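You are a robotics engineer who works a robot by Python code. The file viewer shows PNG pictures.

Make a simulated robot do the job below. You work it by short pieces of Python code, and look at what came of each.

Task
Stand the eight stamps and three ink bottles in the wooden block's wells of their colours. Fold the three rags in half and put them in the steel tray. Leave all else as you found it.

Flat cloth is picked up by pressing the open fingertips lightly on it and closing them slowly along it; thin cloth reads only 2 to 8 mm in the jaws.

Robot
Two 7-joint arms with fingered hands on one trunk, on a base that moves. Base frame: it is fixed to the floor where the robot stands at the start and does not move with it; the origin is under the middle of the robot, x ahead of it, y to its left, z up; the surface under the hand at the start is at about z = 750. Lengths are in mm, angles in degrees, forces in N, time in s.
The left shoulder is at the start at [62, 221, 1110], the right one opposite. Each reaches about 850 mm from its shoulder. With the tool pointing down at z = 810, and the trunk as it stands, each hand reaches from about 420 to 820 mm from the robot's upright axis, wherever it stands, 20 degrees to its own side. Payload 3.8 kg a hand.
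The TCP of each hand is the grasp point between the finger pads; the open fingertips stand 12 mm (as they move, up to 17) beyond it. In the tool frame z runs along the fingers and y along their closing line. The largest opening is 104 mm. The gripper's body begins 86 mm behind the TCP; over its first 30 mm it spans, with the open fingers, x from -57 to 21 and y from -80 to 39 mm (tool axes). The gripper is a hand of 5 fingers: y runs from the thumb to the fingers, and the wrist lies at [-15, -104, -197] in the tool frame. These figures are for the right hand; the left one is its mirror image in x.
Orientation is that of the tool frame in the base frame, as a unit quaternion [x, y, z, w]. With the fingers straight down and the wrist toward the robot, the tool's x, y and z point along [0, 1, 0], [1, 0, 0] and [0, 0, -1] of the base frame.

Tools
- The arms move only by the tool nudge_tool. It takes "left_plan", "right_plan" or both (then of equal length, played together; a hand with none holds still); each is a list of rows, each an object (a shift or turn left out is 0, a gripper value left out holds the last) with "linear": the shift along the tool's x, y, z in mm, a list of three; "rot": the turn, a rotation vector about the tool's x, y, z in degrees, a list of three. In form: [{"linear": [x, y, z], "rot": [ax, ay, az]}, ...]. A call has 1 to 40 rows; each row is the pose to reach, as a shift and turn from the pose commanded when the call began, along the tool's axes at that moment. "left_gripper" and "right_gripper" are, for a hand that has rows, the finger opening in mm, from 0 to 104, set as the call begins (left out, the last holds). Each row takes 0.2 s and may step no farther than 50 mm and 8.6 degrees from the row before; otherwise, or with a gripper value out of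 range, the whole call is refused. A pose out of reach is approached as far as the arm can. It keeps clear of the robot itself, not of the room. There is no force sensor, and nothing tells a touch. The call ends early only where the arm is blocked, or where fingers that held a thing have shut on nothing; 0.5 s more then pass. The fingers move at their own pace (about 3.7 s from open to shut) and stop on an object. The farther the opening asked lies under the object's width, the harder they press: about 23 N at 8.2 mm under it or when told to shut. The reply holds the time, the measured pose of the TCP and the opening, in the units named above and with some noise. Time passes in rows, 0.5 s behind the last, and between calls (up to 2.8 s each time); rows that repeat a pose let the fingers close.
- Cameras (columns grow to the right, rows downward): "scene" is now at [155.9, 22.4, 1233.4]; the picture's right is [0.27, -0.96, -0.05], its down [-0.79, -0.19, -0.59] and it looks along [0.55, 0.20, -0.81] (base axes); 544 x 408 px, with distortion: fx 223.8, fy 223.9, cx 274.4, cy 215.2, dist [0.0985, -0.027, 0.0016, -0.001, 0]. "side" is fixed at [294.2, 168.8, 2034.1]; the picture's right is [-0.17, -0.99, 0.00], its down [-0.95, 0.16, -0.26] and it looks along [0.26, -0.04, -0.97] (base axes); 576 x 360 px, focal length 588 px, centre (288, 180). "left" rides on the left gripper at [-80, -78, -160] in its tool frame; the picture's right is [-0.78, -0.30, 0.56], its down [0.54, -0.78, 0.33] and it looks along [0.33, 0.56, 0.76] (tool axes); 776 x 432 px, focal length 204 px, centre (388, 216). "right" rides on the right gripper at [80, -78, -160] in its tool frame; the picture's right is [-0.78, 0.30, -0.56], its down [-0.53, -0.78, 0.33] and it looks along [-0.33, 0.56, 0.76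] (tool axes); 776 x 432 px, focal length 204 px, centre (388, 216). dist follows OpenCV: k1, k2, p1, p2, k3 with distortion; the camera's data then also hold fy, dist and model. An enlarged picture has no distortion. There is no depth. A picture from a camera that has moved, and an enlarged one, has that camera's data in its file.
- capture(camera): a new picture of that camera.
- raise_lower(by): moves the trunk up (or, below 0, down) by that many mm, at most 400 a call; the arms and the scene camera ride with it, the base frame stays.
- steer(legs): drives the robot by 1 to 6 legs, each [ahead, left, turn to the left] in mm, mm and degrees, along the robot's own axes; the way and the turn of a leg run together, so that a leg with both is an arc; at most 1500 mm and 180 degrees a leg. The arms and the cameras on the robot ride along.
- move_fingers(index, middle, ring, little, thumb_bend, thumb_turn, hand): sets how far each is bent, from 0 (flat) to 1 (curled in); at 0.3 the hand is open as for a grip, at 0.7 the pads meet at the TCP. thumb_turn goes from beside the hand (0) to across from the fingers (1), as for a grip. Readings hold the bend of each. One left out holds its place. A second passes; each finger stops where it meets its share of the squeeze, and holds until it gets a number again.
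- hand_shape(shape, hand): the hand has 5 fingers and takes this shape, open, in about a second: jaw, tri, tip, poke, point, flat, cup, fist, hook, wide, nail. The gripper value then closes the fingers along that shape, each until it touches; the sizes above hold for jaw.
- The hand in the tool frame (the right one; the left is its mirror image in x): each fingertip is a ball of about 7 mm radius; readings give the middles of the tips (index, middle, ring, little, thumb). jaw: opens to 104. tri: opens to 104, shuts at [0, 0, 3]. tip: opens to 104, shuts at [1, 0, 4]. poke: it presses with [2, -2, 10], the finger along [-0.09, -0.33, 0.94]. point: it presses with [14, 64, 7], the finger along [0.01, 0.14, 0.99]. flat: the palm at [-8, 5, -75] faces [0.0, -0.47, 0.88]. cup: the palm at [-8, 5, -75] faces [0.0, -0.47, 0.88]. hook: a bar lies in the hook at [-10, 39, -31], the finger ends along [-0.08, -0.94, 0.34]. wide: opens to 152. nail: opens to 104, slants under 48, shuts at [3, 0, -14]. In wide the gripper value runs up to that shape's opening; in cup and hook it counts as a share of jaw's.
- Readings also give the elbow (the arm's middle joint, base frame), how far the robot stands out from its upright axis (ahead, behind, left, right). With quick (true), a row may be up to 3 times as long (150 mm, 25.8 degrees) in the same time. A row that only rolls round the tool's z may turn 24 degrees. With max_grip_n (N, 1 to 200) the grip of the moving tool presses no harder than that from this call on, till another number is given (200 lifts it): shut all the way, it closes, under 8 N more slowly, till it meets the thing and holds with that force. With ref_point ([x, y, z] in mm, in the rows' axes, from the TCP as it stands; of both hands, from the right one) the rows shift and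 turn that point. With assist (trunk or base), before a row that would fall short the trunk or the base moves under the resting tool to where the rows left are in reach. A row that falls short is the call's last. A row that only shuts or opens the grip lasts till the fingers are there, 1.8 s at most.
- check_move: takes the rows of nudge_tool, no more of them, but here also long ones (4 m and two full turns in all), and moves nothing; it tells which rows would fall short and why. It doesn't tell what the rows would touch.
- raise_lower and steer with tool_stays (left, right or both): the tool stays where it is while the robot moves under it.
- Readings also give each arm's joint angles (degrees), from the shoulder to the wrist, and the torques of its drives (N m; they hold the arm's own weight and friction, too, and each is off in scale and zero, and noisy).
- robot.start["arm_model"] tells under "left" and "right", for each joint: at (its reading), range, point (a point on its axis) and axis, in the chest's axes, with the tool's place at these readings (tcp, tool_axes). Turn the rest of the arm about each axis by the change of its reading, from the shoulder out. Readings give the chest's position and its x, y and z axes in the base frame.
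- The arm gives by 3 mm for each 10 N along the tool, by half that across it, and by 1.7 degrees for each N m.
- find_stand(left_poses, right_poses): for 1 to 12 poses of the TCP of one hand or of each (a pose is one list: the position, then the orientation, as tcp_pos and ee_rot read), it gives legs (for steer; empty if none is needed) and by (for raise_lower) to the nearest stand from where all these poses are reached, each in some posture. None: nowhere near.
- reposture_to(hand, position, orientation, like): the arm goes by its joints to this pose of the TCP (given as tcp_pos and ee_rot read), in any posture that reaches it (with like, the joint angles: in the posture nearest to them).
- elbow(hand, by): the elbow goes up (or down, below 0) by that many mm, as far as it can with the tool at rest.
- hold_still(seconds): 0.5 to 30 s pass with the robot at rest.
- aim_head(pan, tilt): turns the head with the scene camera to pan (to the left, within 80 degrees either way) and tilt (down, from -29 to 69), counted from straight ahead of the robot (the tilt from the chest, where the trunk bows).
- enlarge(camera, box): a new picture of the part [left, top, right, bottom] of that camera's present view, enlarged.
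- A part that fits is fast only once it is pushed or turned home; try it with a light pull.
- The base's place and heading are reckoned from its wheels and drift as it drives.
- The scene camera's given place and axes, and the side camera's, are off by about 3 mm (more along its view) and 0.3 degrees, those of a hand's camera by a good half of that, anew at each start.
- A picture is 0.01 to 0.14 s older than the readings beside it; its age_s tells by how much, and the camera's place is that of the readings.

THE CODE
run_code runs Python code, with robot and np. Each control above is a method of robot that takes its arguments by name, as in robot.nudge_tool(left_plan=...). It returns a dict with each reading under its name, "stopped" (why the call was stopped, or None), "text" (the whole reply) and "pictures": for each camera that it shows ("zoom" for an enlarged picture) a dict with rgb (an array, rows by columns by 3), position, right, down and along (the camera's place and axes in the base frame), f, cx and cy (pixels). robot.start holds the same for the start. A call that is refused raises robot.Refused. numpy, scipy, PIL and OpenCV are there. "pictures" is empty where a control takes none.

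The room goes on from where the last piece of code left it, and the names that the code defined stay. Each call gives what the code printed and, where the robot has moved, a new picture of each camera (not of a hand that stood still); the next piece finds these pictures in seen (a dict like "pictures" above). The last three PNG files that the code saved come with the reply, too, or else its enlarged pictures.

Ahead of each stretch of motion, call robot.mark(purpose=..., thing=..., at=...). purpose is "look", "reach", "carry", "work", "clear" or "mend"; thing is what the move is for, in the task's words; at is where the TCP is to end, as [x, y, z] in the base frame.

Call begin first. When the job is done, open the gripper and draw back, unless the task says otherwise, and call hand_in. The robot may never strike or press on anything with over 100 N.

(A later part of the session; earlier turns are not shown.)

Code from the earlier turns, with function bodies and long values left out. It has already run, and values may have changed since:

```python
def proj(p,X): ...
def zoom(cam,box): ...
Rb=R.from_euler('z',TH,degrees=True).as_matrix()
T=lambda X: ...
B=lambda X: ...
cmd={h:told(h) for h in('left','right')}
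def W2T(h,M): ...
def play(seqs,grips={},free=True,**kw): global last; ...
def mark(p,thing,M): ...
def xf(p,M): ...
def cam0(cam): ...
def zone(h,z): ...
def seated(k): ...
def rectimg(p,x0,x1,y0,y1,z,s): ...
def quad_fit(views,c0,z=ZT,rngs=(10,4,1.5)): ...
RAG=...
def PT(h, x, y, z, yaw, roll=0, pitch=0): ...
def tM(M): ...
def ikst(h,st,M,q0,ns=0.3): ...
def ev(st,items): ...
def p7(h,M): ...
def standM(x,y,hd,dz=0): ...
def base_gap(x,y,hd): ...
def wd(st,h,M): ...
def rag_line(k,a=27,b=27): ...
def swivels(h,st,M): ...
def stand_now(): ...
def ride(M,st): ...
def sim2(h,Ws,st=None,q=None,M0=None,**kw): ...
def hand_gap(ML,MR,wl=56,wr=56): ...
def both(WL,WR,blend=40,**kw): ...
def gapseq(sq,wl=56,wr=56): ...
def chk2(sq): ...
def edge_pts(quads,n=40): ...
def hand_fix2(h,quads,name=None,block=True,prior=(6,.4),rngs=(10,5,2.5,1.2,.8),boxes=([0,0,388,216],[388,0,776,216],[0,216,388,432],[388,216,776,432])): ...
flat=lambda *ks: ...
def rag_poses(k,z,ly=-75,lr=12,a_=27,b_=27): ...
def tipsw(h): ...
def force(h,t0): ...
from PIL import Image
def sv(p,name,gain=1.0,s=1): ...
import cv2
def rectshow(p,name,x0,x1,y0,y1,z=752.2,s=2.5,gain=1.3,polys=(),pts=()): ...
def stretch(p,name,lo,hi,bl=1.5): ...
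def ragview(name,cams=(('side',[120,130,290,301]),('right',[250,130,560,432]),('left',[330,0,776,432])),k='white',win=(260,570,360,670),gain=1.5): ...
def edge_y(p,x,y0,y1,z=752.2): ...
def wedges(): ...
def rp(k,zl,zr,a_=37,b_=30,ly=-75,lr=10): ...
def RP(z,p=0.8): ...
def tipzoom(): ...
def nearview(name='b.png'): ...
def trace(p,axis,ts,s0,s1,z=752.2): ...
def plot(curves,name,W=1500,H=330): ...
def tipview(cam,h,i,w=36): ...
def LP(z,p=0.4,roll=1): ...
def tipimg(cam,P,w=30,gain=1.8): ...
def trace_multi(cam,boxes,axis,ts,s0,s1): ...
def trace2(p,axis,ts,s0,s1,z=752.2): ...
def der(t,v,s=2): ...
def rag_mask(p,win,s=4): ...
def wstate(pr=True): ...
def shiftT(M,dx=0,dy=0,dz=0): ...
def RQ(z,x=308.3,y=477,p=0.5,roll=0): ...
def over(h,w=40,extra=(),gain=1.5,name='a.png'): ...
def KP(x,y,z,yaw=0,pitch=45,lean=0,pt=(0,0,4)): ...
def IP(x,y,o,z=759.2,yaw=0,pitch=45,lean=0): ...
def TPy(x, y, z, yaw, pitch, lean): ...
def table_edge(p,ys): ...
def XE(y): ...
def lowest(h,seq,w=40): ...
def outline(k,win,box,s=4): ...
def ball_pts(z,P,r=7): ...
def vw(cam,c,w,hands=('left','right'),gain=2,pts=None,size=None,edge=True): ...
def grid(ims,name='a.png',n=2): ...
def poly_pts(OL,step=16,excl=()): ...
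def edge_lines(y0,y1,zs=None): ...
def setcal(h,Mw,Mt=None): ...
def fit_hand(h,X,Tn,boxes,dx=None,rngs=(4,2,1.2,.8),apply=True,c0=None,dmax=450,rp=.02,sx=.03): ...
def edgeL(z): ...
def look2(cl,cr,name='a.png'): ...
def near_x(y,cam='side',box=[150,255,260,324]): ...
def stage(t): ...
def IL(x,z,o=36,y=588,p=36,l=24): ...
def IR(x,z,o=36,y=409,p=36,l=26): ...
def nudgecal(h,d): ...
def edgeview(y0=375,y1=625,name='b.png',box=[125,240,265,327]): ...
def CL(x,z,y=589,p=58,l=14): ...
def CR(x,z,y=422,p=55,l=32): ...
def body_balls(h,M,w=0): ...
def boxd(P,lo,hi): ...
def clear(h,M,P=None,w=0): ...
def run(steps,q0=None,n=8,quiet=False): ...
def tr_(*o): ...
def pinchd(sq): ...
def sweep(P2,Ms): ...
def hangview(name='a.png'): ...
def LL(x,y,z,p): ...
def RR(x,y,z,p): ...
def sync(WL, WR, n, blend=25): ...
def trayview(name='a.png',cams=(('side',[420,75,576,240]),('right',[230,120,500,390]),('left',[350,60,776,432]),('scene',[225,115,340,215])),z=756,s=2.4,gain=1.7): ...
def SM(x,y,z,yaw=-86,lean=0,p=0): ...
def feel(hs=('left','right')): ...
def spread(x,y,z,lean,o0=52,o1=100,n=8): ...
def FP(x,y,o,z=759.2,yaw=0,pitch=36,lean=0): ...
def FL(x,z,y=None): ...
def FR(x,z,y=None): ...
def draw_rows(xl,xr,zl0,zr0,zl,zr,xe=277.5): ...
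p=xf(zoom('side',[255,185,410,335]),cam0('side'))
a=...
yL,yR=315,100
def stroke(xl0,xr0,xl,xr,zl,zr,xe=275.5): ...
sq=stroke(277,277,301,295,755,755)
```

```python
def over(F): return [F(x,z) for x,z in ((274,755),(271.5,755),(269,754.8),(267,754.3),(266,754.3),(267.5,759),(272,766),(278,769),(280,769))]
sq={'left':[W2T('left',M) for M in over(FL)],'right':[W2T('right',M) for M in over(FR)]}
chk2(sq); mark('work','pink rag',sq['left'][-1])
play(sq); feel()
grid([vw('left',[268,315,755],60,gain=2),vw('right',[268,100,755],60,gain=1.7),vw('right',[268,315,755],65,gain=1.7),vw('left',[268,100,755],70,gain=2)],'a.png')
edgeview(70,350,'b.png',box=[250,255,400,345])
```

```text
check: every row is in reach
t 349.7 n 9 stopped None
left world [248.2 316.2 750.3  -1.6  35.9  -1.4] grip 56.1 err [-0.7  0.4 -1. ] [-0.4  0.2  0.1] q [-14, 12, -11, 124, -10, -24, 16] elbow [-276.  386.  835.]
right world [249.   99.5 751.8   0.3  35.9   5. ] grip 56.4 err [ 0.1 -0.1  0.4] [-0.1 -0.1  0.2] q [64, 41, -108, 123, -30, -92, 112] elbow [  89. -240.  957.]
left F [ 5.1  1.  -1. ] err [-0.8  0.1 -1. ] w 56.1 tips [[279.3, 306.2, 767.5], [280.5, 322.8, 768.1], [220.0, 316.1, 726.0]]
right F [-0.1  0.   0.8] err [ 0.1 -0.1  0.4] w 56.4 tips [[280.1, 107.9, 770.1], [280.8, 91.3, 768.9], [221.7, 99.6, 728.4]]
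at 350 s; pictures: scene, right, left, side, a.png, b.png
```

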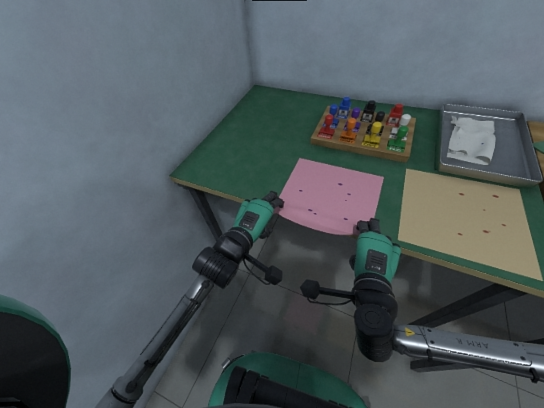

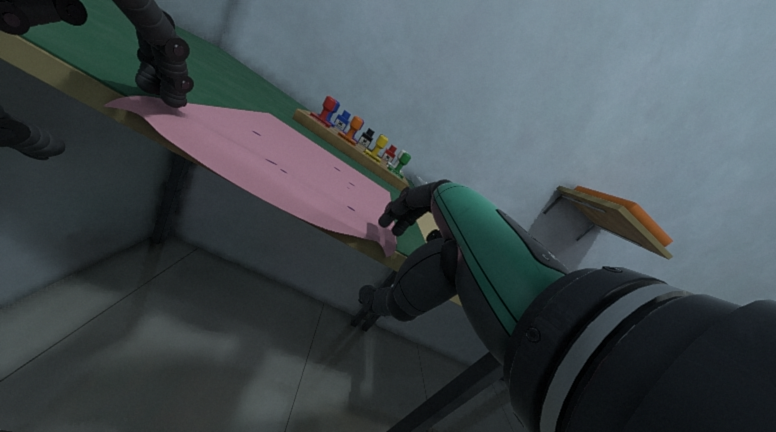

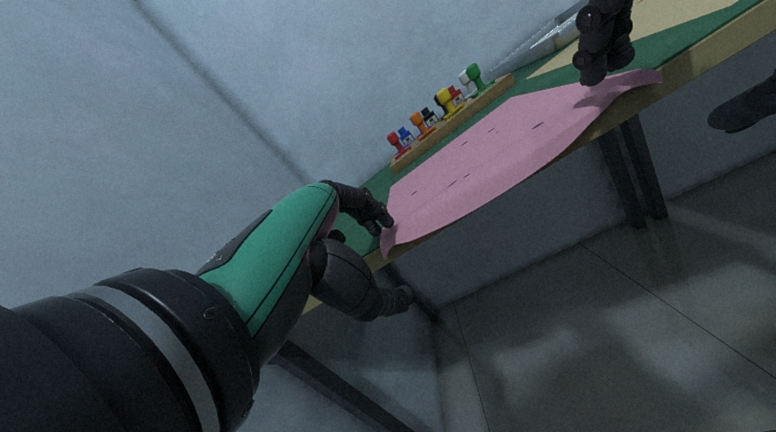

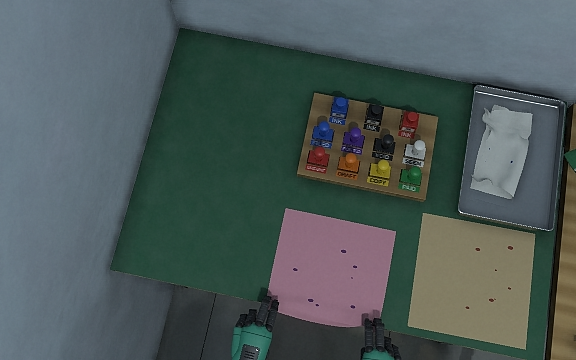

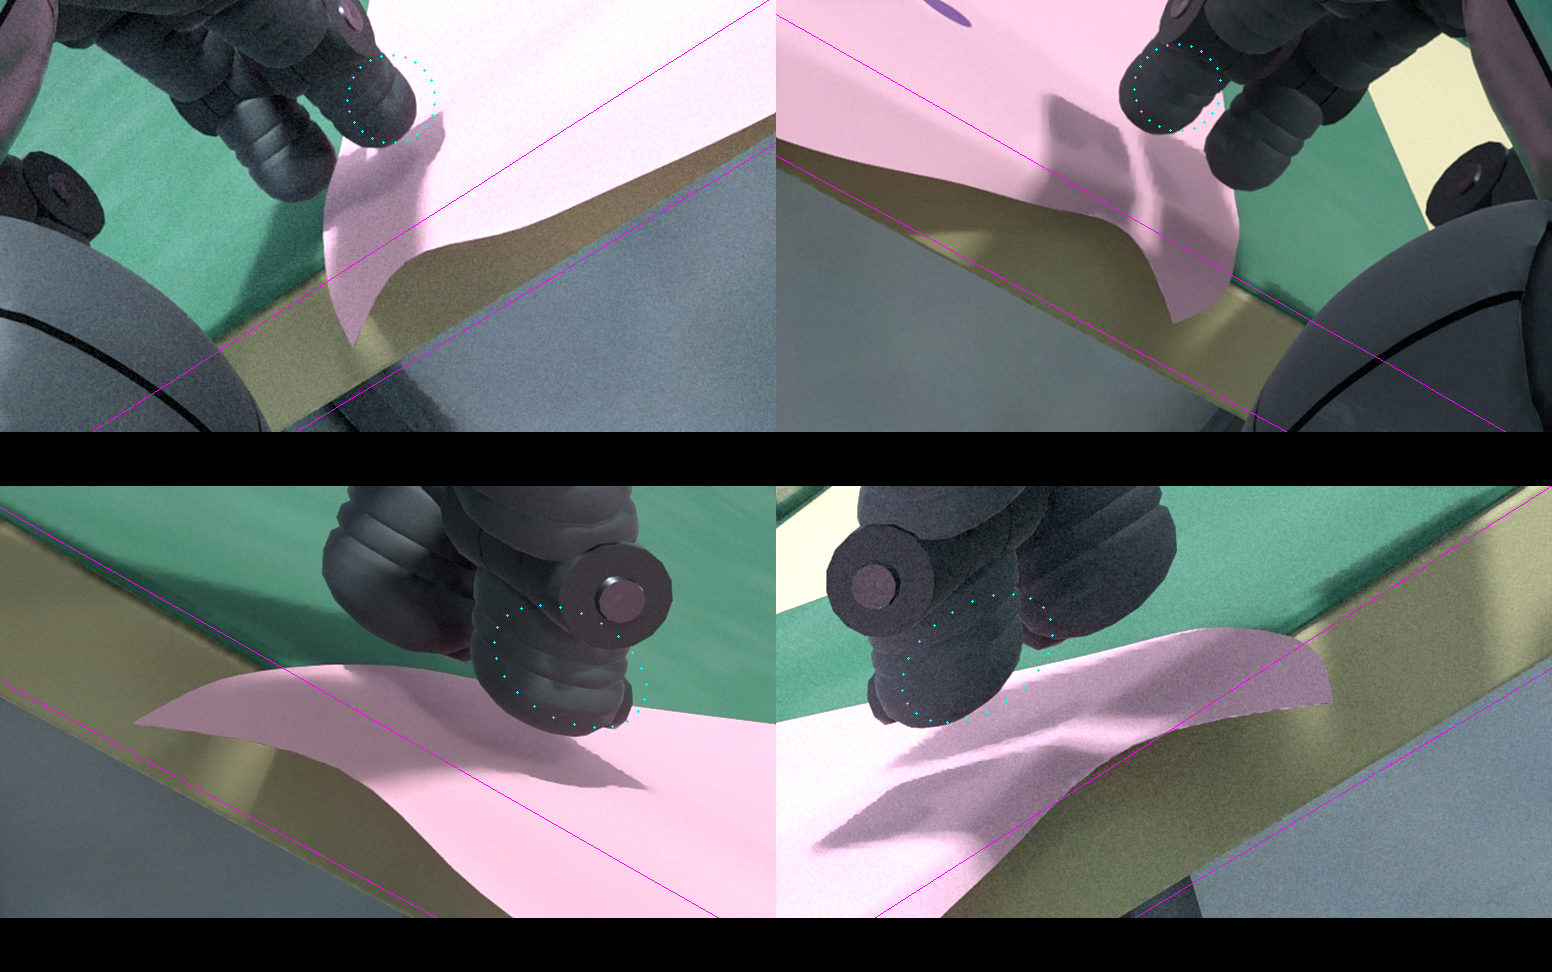

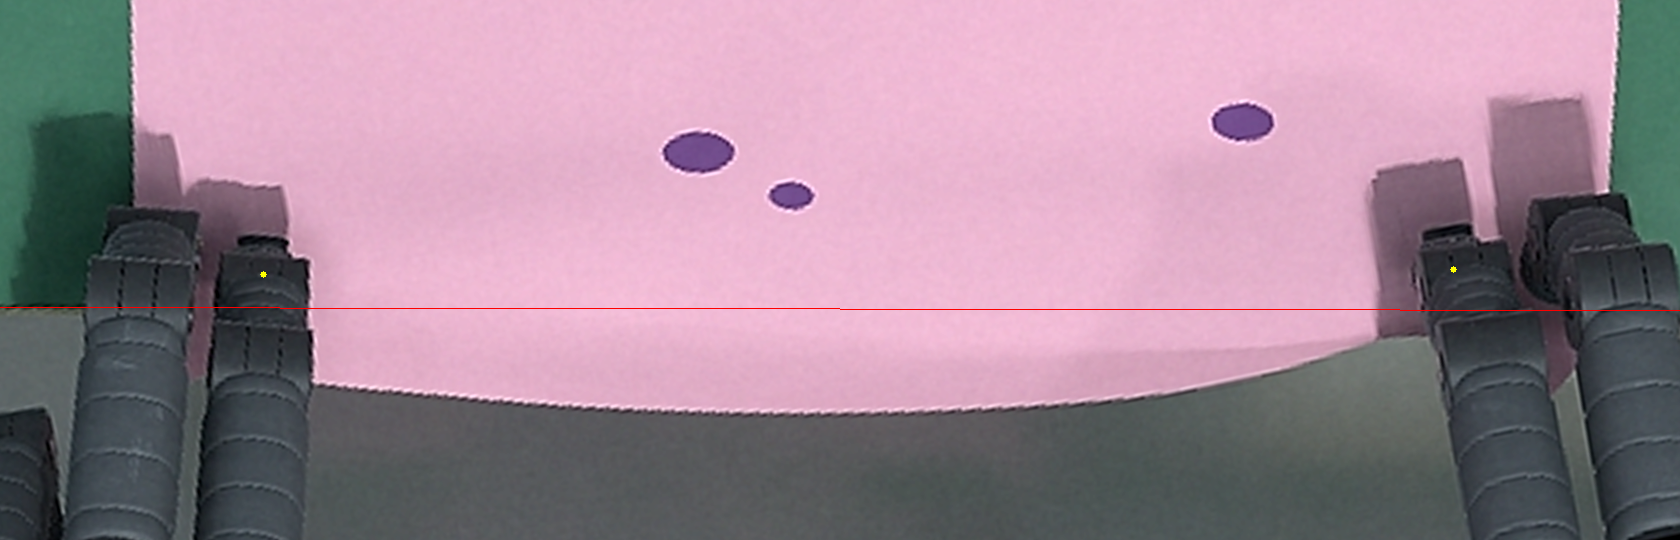

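```python
def zv(cam,c,w):
    A=cam0(cam); p=xf(robot.capture(camera=cam)['pictures'][cam],A); H,W=p['rgb'].shape[:2]; u,v=proj(p,np.array([B(c)]))[0]; hh=w*H/W
    u=np.clip(u,w,W-w); v=np.clip(v,hh,H-hh); return xf(zoom(cam,[u-w,v-hh,u+w,v+hh]),A)
def pmask(p,col):
    a=cv2.GaussianBlur(p['rgb'].astype(np.float32),(0,0),1.5)+1
    if col=='pink': return (a[...,0]/a[...,1]>1.08)&(a[...,2]/a[...,1]>1.0)&(a.sum(2)>90)
def lip(c,col='pink',ys=None,w=60):
    ps=[zv('left',c,w),zv('right',c,w),zv('side',c,22),zv('scene',c,22)]; ms=[pmask(p,col) for p in ps]
    xs=np.arange(245,282,.5); zs=np.arange(725,762,.5); ims=[]
    for y in ys:
        X,Z=np.meshgrid(xs,zs[::-1]); P=np.c_[X.ravel(),np.full(X.size,y),Z.ravel()]@Rb.T; im=np.zeros((*X.shape,3),np.uint8)
        for k in range(3):
            uv=proj(ps[k],P); H,W=ms[k].shape; u=np.clip(uv[:,0].round().astype(int),0,W-1); v=np.clip(uv[:,1].round().astype(int),0,H-1); im[...,k]=ms[k][v,u].reshape(X.shape)*(200 if k<2 else 160)
        im=cv2.resize(im,None,fx=4,fy=4,interpolation=cv2.INTER_NEAREST); f=lambda x,z:(int((x-245)*8),int((761.5-z)*8))
        cv2.polylines(im,[np.array([f(282,752.2),f(273.5,752.2),f(273.5,728),f(282,728)])],False,(0,0,0),2); cv2.putText(im,str(y),(5,20),0,.7,(255,255,255),2)
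        for x in (250,260,270): cv2.putText(im,str(x),(f(x,726)[0]-10,292),0,.35,(255,255,255)); cv2.circle(im,f(x,740),2,(255,0,255),-1); cv2.circle(im,f(x,750),2,(255,0,255),-1)
        ims.append(im)
    return np.concatenate(ims,1)
Image.fromarray(np.concatenate([lip([265,315,748],ys=(328,322,316,310,304)),lip([265,99,748],ys=(112,106,100,95,90))],0)).save('a.png')
```

```text
at 350 s; pictures: a.png
```

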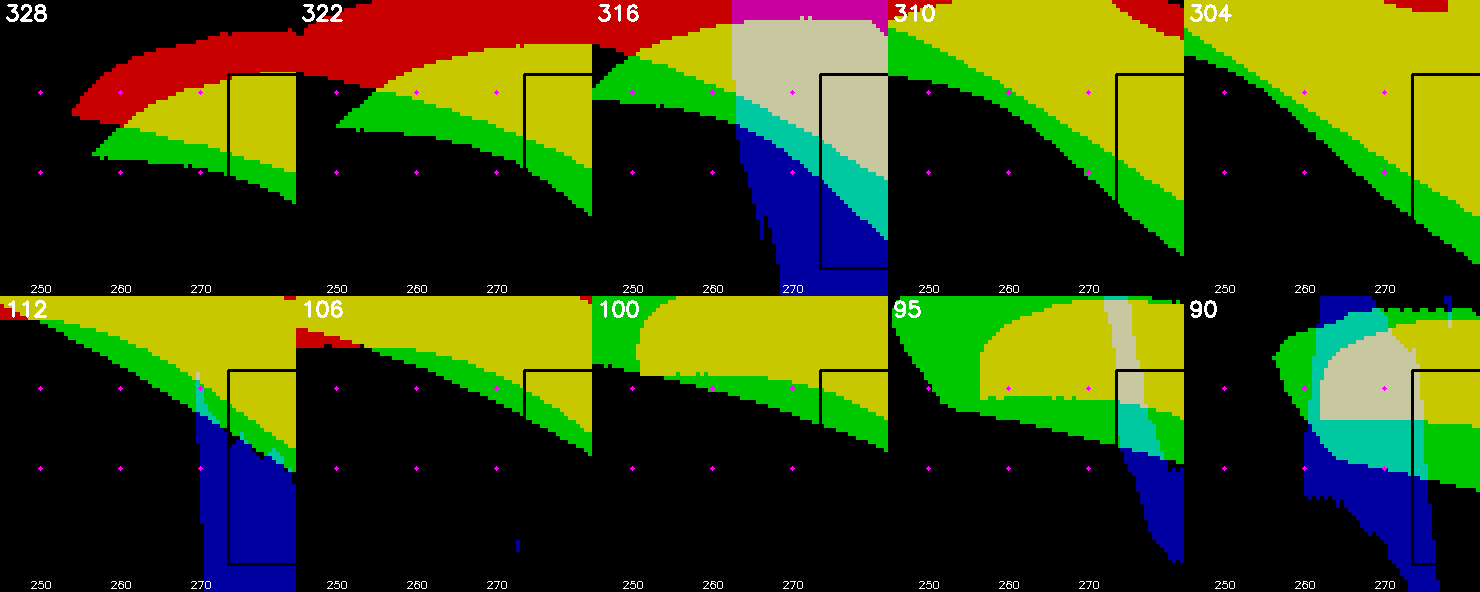

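```python
yL,yR=315.5,99
def TH_(x,y,z,o,yaw,pitch,lean): return KP(x,y,z,yaw,pitch,lean,(0,-o/2-7,2.5))   # thumb ball at x,y,z
def st2(F,y,yaw,ln):
    a=[F(x,z) for x,z in ((280,762),(279.5,756),(278.5,755),(275,755),(271,755),(268,754.5),(266.3,754.3),(267.5,759.5),(274,765))]
    return a+[TH_(x,y,z,57,yaw,p,ln) for x,z,p in ((228,721,39.5),(243,719.5,44),(255,719,47.5),(260,719,49))]
sq={'left':[W2T('left',M) for M in st2(FL,yL,-2,0)],'right':[W2T('right',M) for M in st2(FR,yR-1,0,5)]}
print(gapseq(sq,57,57),lowest('left',sq['left'],57),lowest('right',sq['right'],57))
if chk2(sq):
    mark('work','pink rag',sq['left'][-1])
    play(sq); feel()
    grid([vw('left',[268,315,742],60,gain=2),vw('right',[268,100,742],60,gain=1.7),vw('right',[268,315,742],85,gain=1.7),vw('left',[268,100,742],90,gain=2)],'a.png')
    edgeview(70,350,'b.png',box=[250,255,400,345])
```

```text
18 [2, -4, -5, -5, -4, -1, 0, 2, 5, 5, 8, 11, 11] [2, -4, -5, -5, -4, -2, 0, 1, 5, 5, 7, 10, 11]
check: every row is in reach
t 352.8 n 13 stopped None
left world [280.5 315.3 746.7  -1.5  49.   -1.9] grip 56.4 err [-0.7  0.8 -0.7] [-0.5  0.1 -0.1] q [-11, 6, -9, 112, -14, -3, 16] elbow [-261.  355.  827.]
right world [281.5  98.  747.3   0.1  48.9   4.9] grip 56.8 err [ 0.1  0.1 -0.1] [-0.2 -0.1 -0. ] q [63, 37, -112, 112, -43, -93, 118] elbow [  91. -224.  947.]
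left F [ 4.   3.2 -0.6] err [-0.9  0.5 -0.7] w 56.4 tips [[306.5, 306.4, 770.0], [307.2, 323.6, 771.7], [258.6, 315.0, 716.6]]
right F [ 1.6  1.8 -1. ] err [ 0.1  0.2 -0.1] w 56.8 tips [[307.1, 106.2, 771.2], [308.5, 89.6, 771.1], [260.1, 98.1, 718.3]]
at 353 s; pictures: scene, right, left, side, a.png, b.png
```

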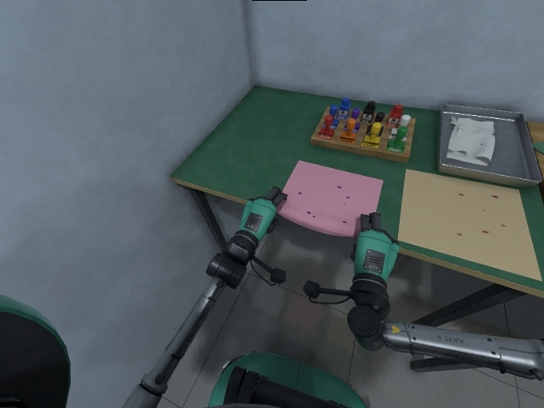

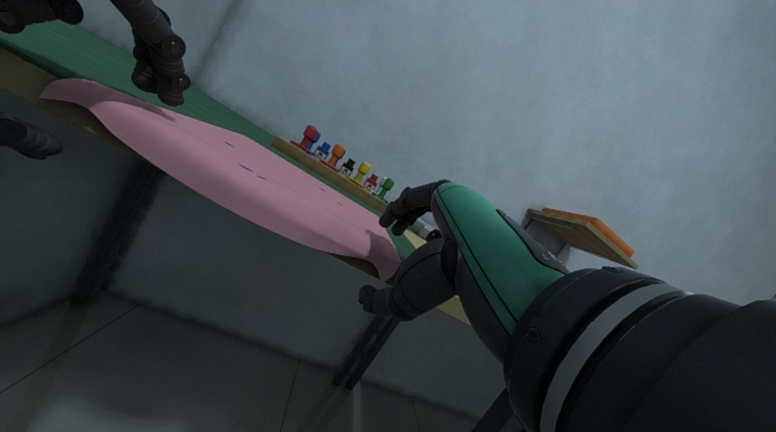

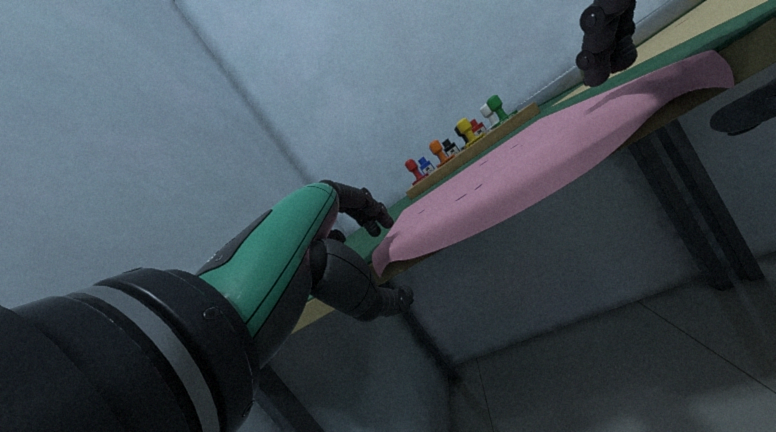

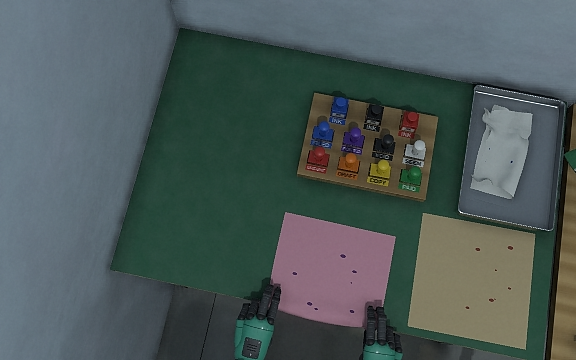

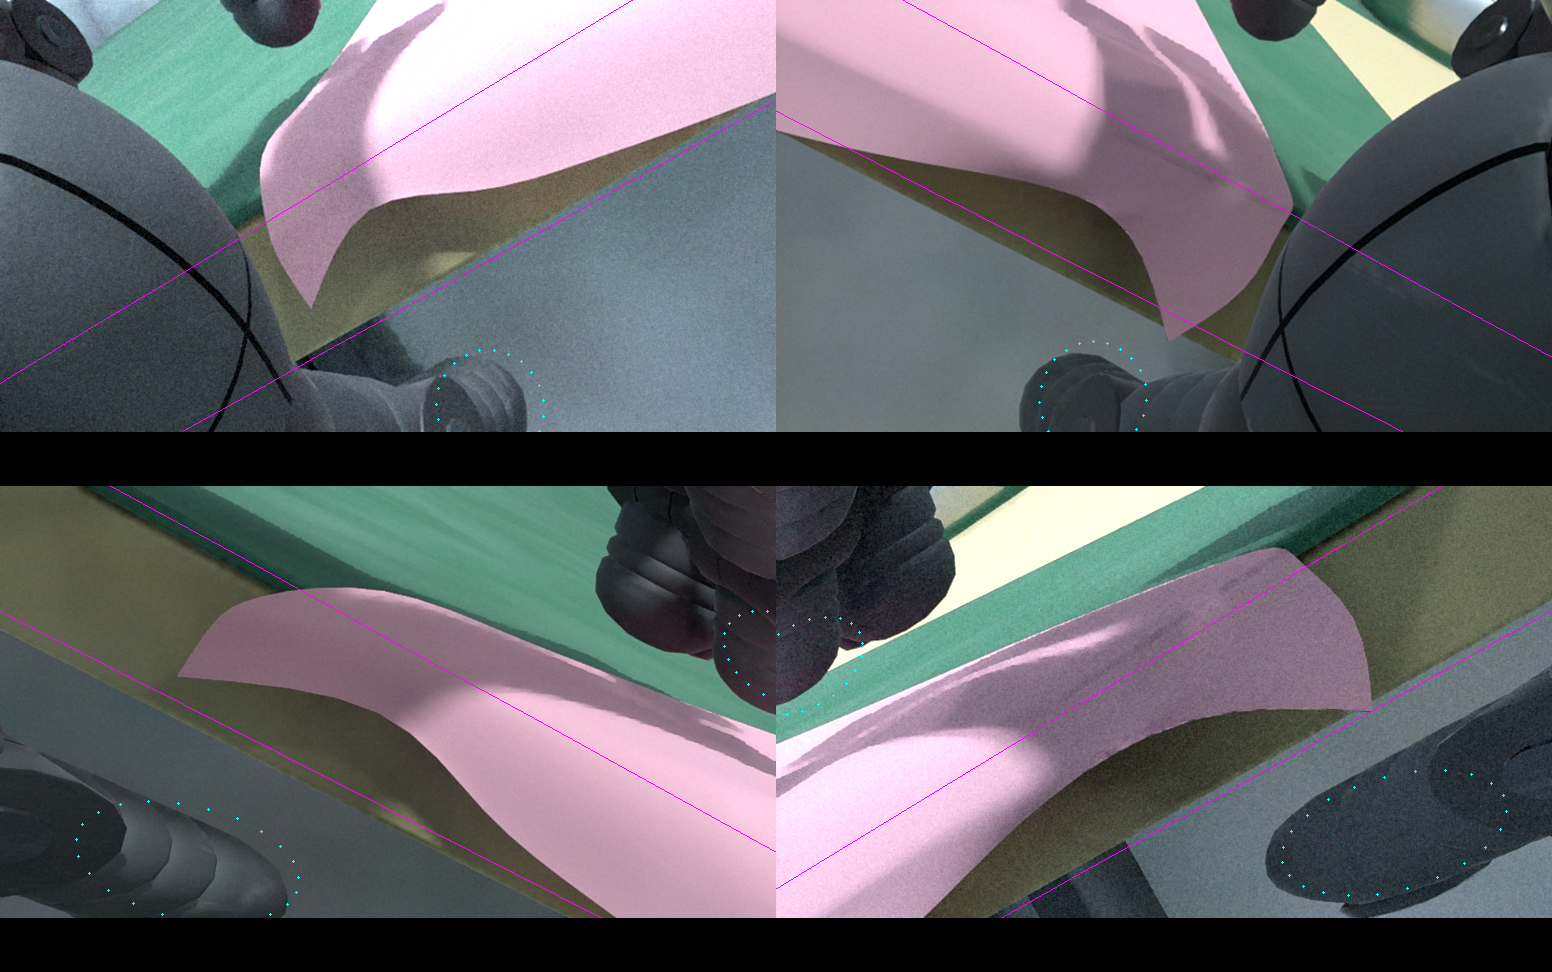

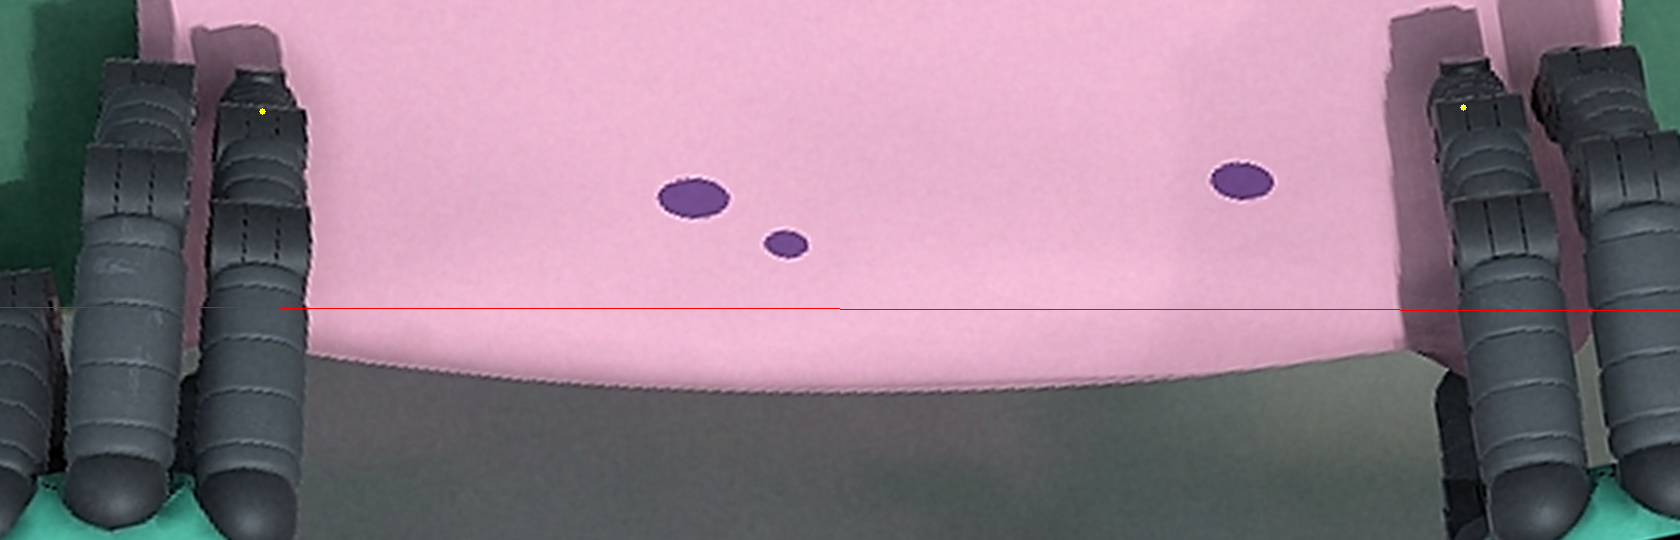

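```python
def tri2(obs):
    A=np.zeros((3,3));b=np.zeros(3)
    for p,uv in obs:
        d=p['along']+p['right']*(uv[0]-p['cx'])/p['f']+p['down']*(uv[1]-p['cy'])/p['f']; d=d/np.linalg.norm(d); Q=np.eye(3)-np.outer(d,d); A+=Q; b+=Q@p['position']
    X=np.linalg.solve(A,b); return T(X).round(1),[np.round(proj(p,X[None])[0]-uv,1).tolist() for p,uv in obs]
def edge_dz(p,yc,col):   # where the table's lower near edge is seen against where it is expected
    pass
pl=zv('left',[268,315,742],60); pr=zv('right',[268,315,742],85); print(pl['rgb'].shape)
print('left corner',tri2([(pl,(311,307)),(pr,(178,190))]))
pl2=zv('left',[268,100,742],90); pr2=zv('right',[268,100,742],60)
print('right corner',tri2([(pl2,(1371-776,711-486)),(pr2,(1168-776,341))]))
nudgecal('left',[.5,-2,-2.7]); nudgecal('right',[.7,0,1.3])
pl=zv('left',[268,315,742],60); pr=zv('right',[268,315,742],85);pl2=zv('left',[268,100,742],90); pr2=zv('right',[268,100,742],60)
grid([vw('left',[268,315,742],60,gain=2),vw('right',[268,100,742],60,gain=1.7),vw('right',[268,315,742],85,gain=1.7),vw('left',[268,100,742],90,gain=2)],'a.png')
Image.fromarray(np.concatenate([lip([265,315,742],ys=(326,321,316,310,304),w=80),lip([265,99,742],ys=(112,106,100,95,90),w=80)],0)).save('b.png')
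nudgecal('left',[-.5,2,2.7]); nudgecal('right',[-.7,0,-1.3])
```

```text
(432, 776, 3)
left corner (array([269.9, 333.9, 734.6]), [[6.8, 10.7], [9.2, -11.1]])
right corner (array([259.4,  94.5, 731.9]), [[14.4, 7.5], [4.4, -12.1]])
at 353 s; pictures: a.png, b.png
```

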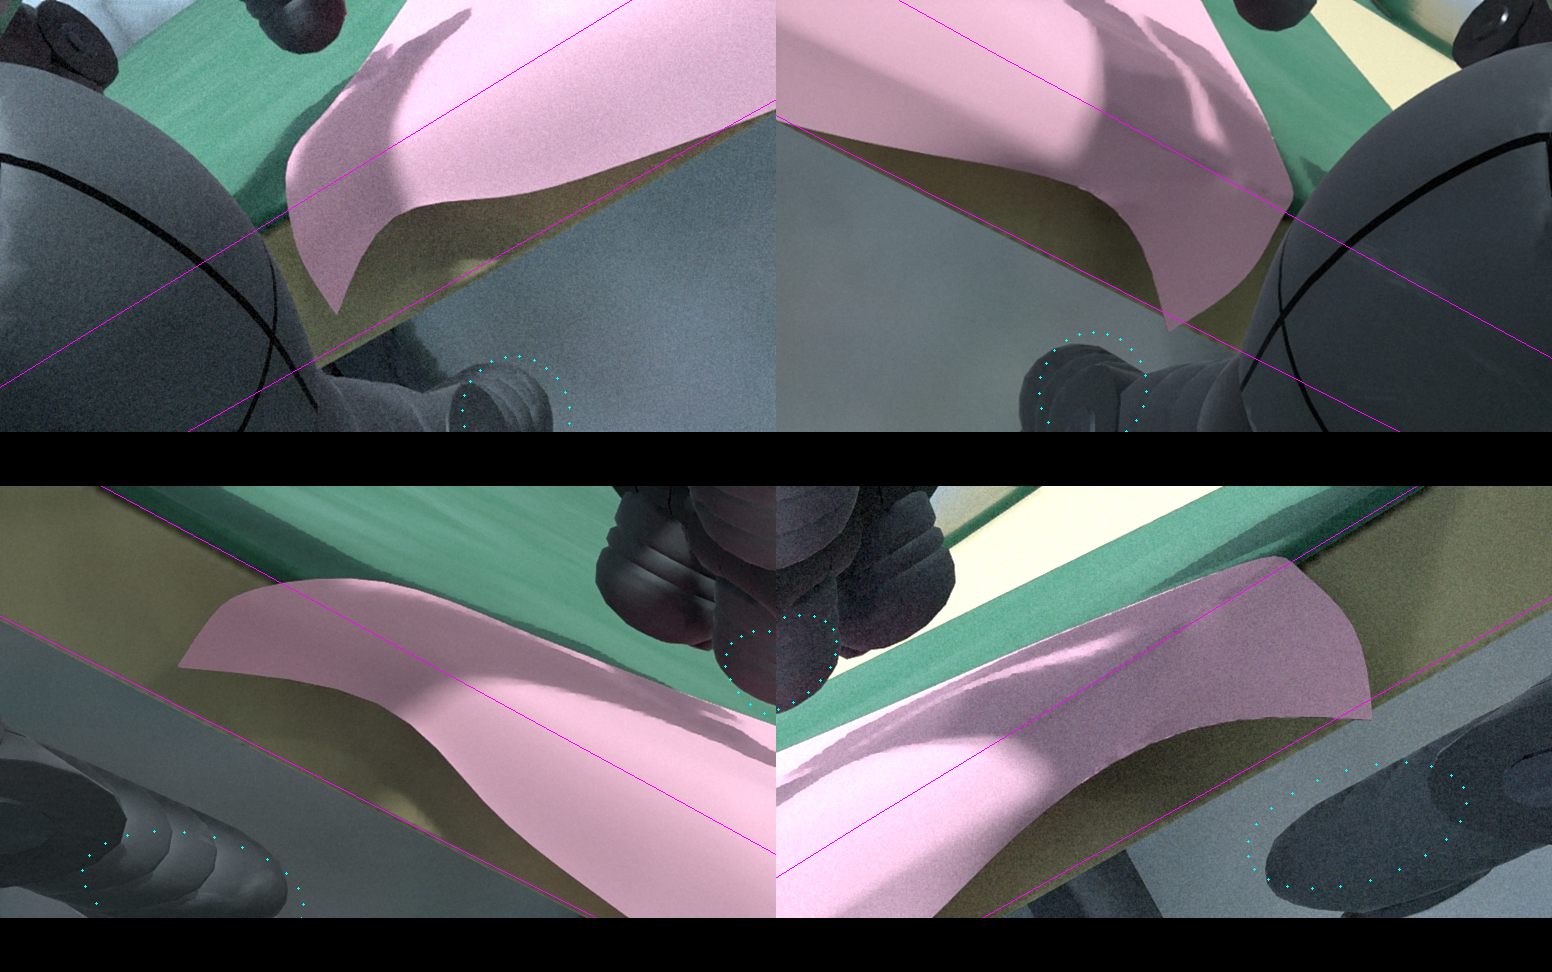

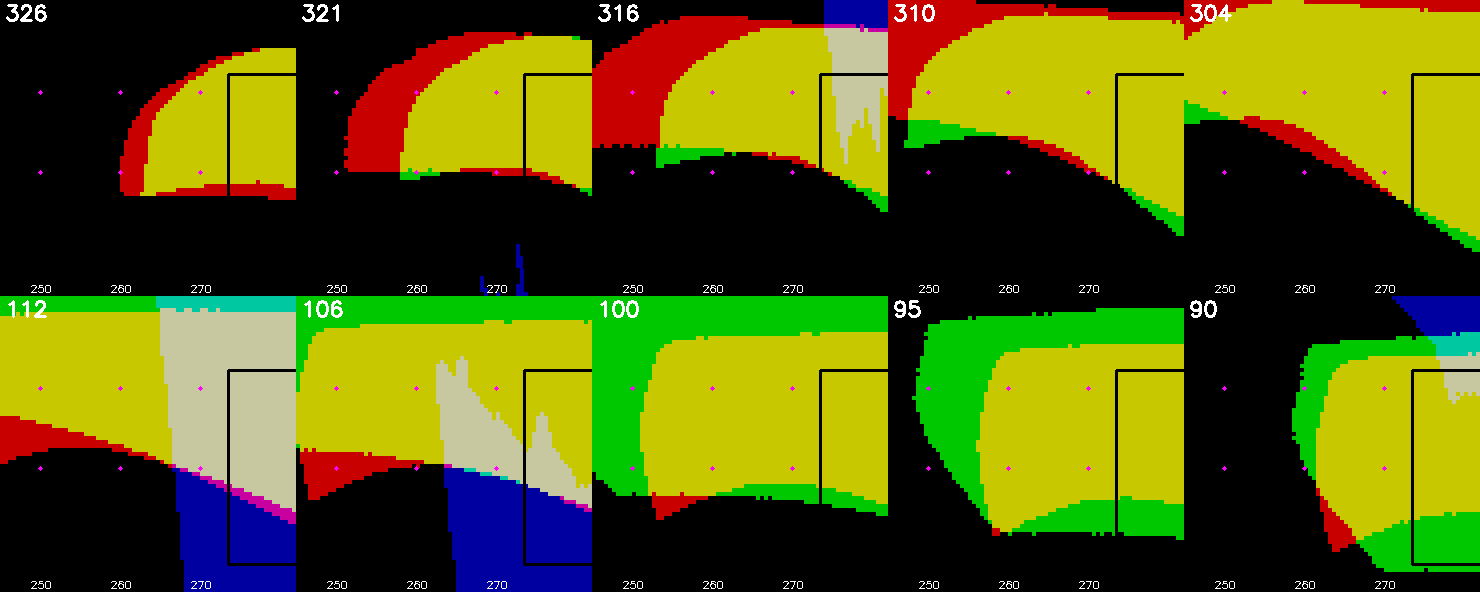

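```python
yL,yR=315.5,100
def scoop(y,yaw,ln,dx=0): return [TH_(x+dx,y,z,57,yaw,49,ln) for x,z in ((263.5,719.5),(266,722),(266.3,728),(266.2,735),(265.8,741),(265.3,744))]
sq={'left':[W2T('left',M) for M in scoop(yL,-2,0,1.2)],'right':[W2T('right',M) for M in scoop(yR,0,5)]}
if chk2(sq):
    mark('reach','pink rag',sq['left'][-1])
    play(sq); feel()
    grid([vw('left',[268,315,752],60,gain=2),vw('right',[268,100,752],60,gain=1.7),vw('right',[268,315,752],85,gain=1.7),vw('left',[268,100,752],90,gain=2)],'a.png')
```

```text
check: every row is in reach
t 354.5 n 6 stopped None
left world [287.  315.5 771.2  -1.5  48.9  -2. ] grip 56.4 err [-0.6  1.  -1.2] [-0.5  0.3 -0.1] q [-10, 7, -10, 116, -13, -8, 16] elbow [-257.  362.  826.]
right world [287.   99.3 772.9   0.1  48.8   5. ] grip 56.8 err [ 0.1 -0.5  0.5] [-0.1 -0.   0. ] q [66, 38, -110, 116, -40, -93, 115] elbow [  96. -230.  959.]
left F [0.3 2.7 0. ] err [-0.9  0.7 -1.2] w 56.4 tips [[313.1, 306.5, 794.5], [313.7, 323.7, 796.1], [265.0, 315.2, 741.2]]
right F [ 0.1  1.4 -1.1] err [ 0.3 -0.4  0.5] w 56.8 tips [[312.6, 107.5, 796.8], [314.0, 91.0, 796.7], [265.6, 99.4, 743.9]]
at 355 s; pictures: scene, right, left, side, a.png
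```

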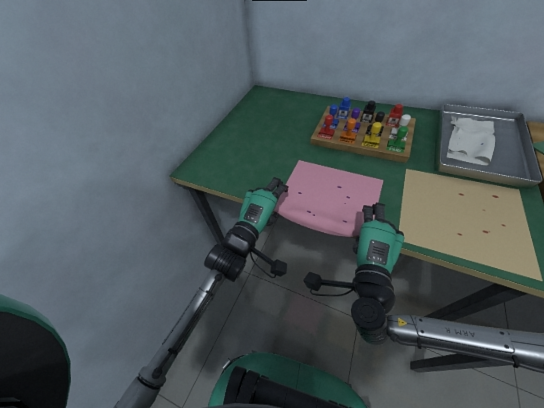

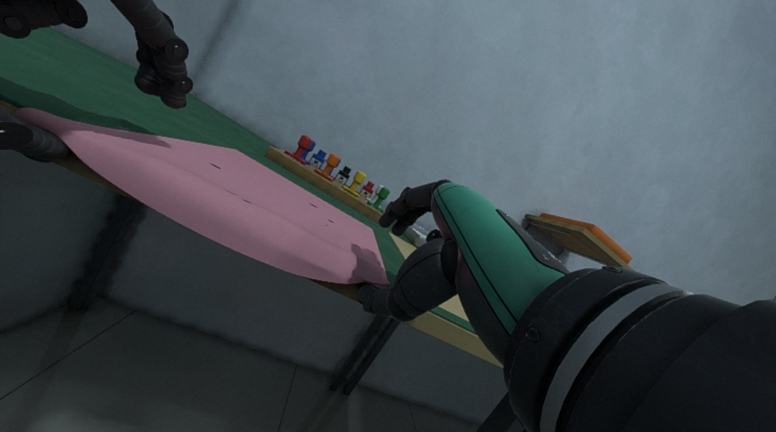

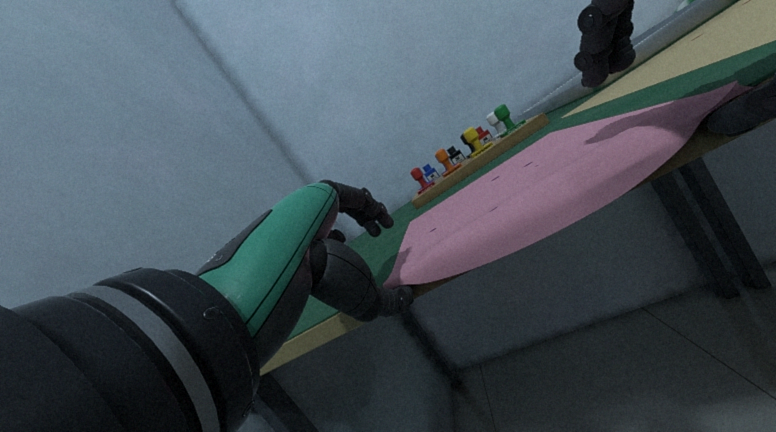

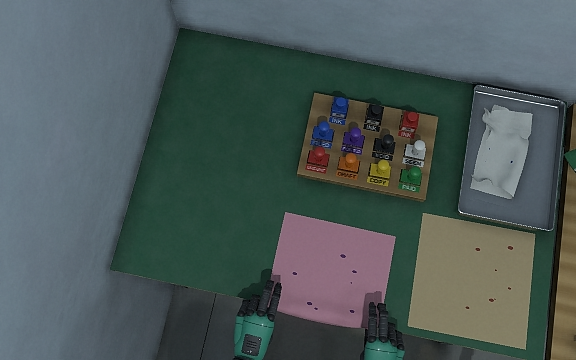

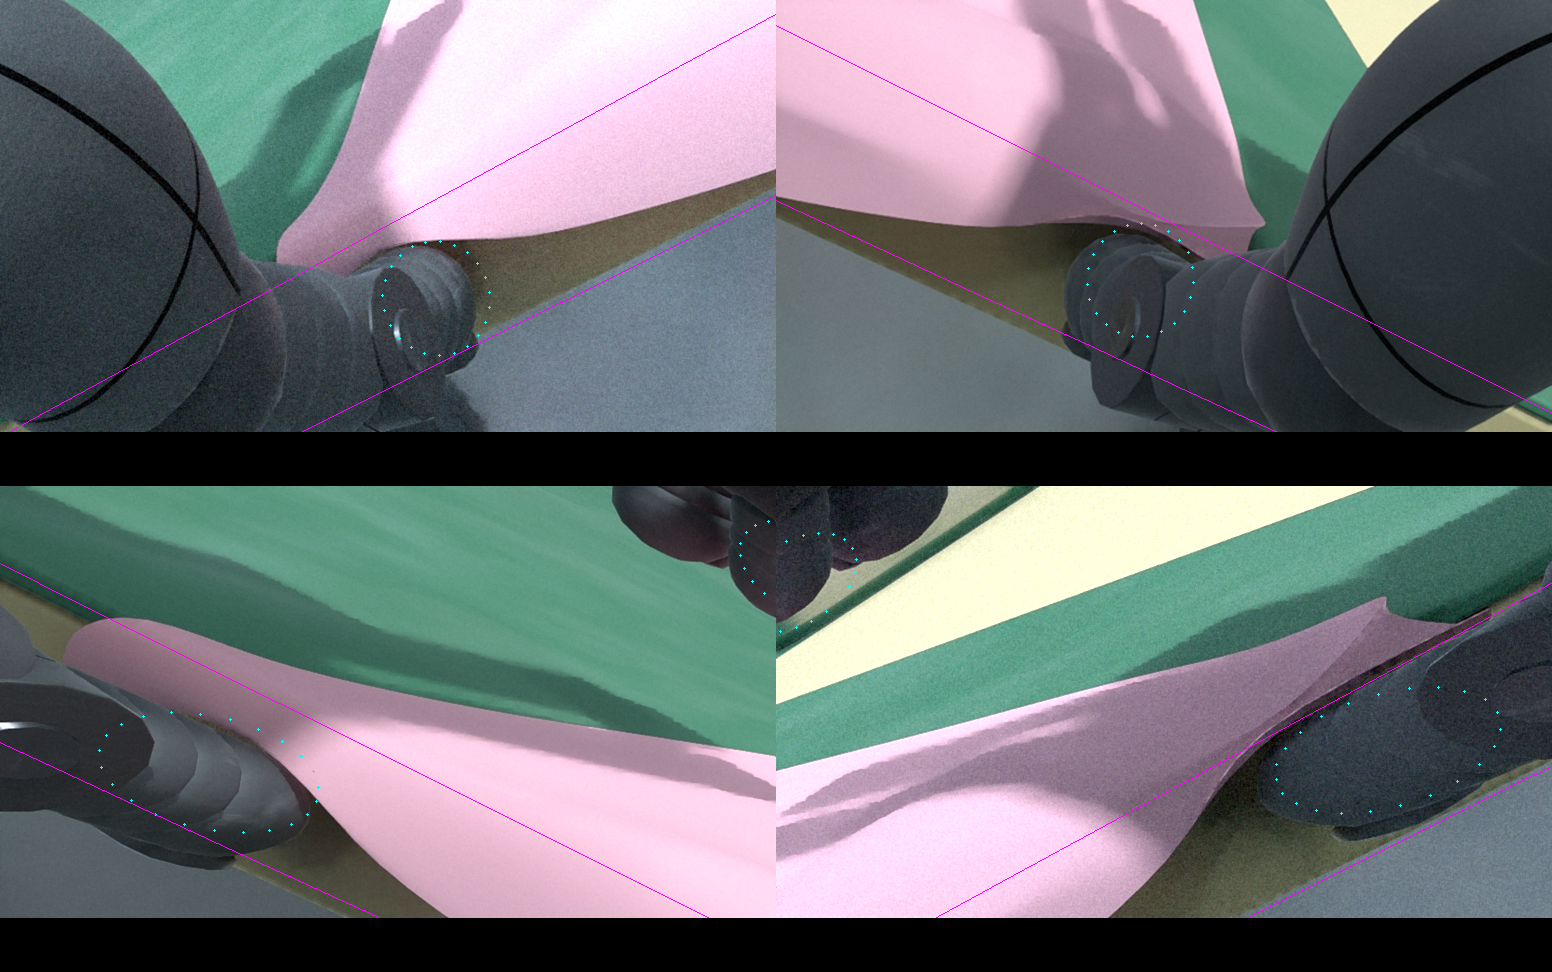

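```python
def shut(y,yaw,ln,dx=0,dz=0,o0=57):
    n=int(o0/5.6); a=[TH_(265.2+dx,y,744.5+dz+1.2*k/n,max(o0-5.6*k,1),yaw,49,ln) for k in range(1,n+1)]
    return a+[KP(269.5+dx,y,753.2+dz,yaw,49,ln),KP(268.3+dx,y,754.6+dz,yaw,49,ln)]
sq={'left':[W2T('left',M) for M in shut(yL+.5,-2,0,.5,1.5)],'right':[W2T('right',M) for M in shut(yR-1,0,5)]}
if chk2(sq):
    mark('reach','pink rag',sq['left'][-1])
    play(sq,{'left':0,'right':0},max_grip_n=15); feel()
    grid([vw('left',[268,315,752],45,gain=2),vw('right',[268,100,752],45,gain=1.7),vw('right',[268,315,752],70,gain=1.7),vw('left',[268,100,752],75,gain=2)],'a.png')
```

```text
check: every row is in reach
t 357.5 n 12 stopped None
left world [264.7 316.1 759.   -1.5  49.   -1.9] grip 0.0 err [-1.   0.3  0.3] [-0.5  0.1 -0.1] q [-15, 7, -8, 116, -14, -4, 16] elbow [-277.  357.  833.]
right world [265.4  97.7 757.6  -0.1  49.    5. ] grip 0.0 err [-0.2 -0.9  0.4] [-0.1 -0.2 -0.1] q [63, 38, -112, 115, -44, -95, 116] elbow [  88. -228.  946.]
left F [7.1 1.9 0.5] err [-1.  -0.   0.3] w 0.0 tips [[271.1, 305.7, 759.3], [271.3, 324.8, 760.5], [264.1, 316.5, 751.1]]
right F [1.5 0.4 1.8] err [ 0.1 -0.9  0.4] w 0.0 tips [[271.1, 108.1, 758.5], [275.7, 88.9, 761.0], [264.0, 97.6, 750.4]]
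at 359 s; pictures: scene, right, left, side, a.png
```

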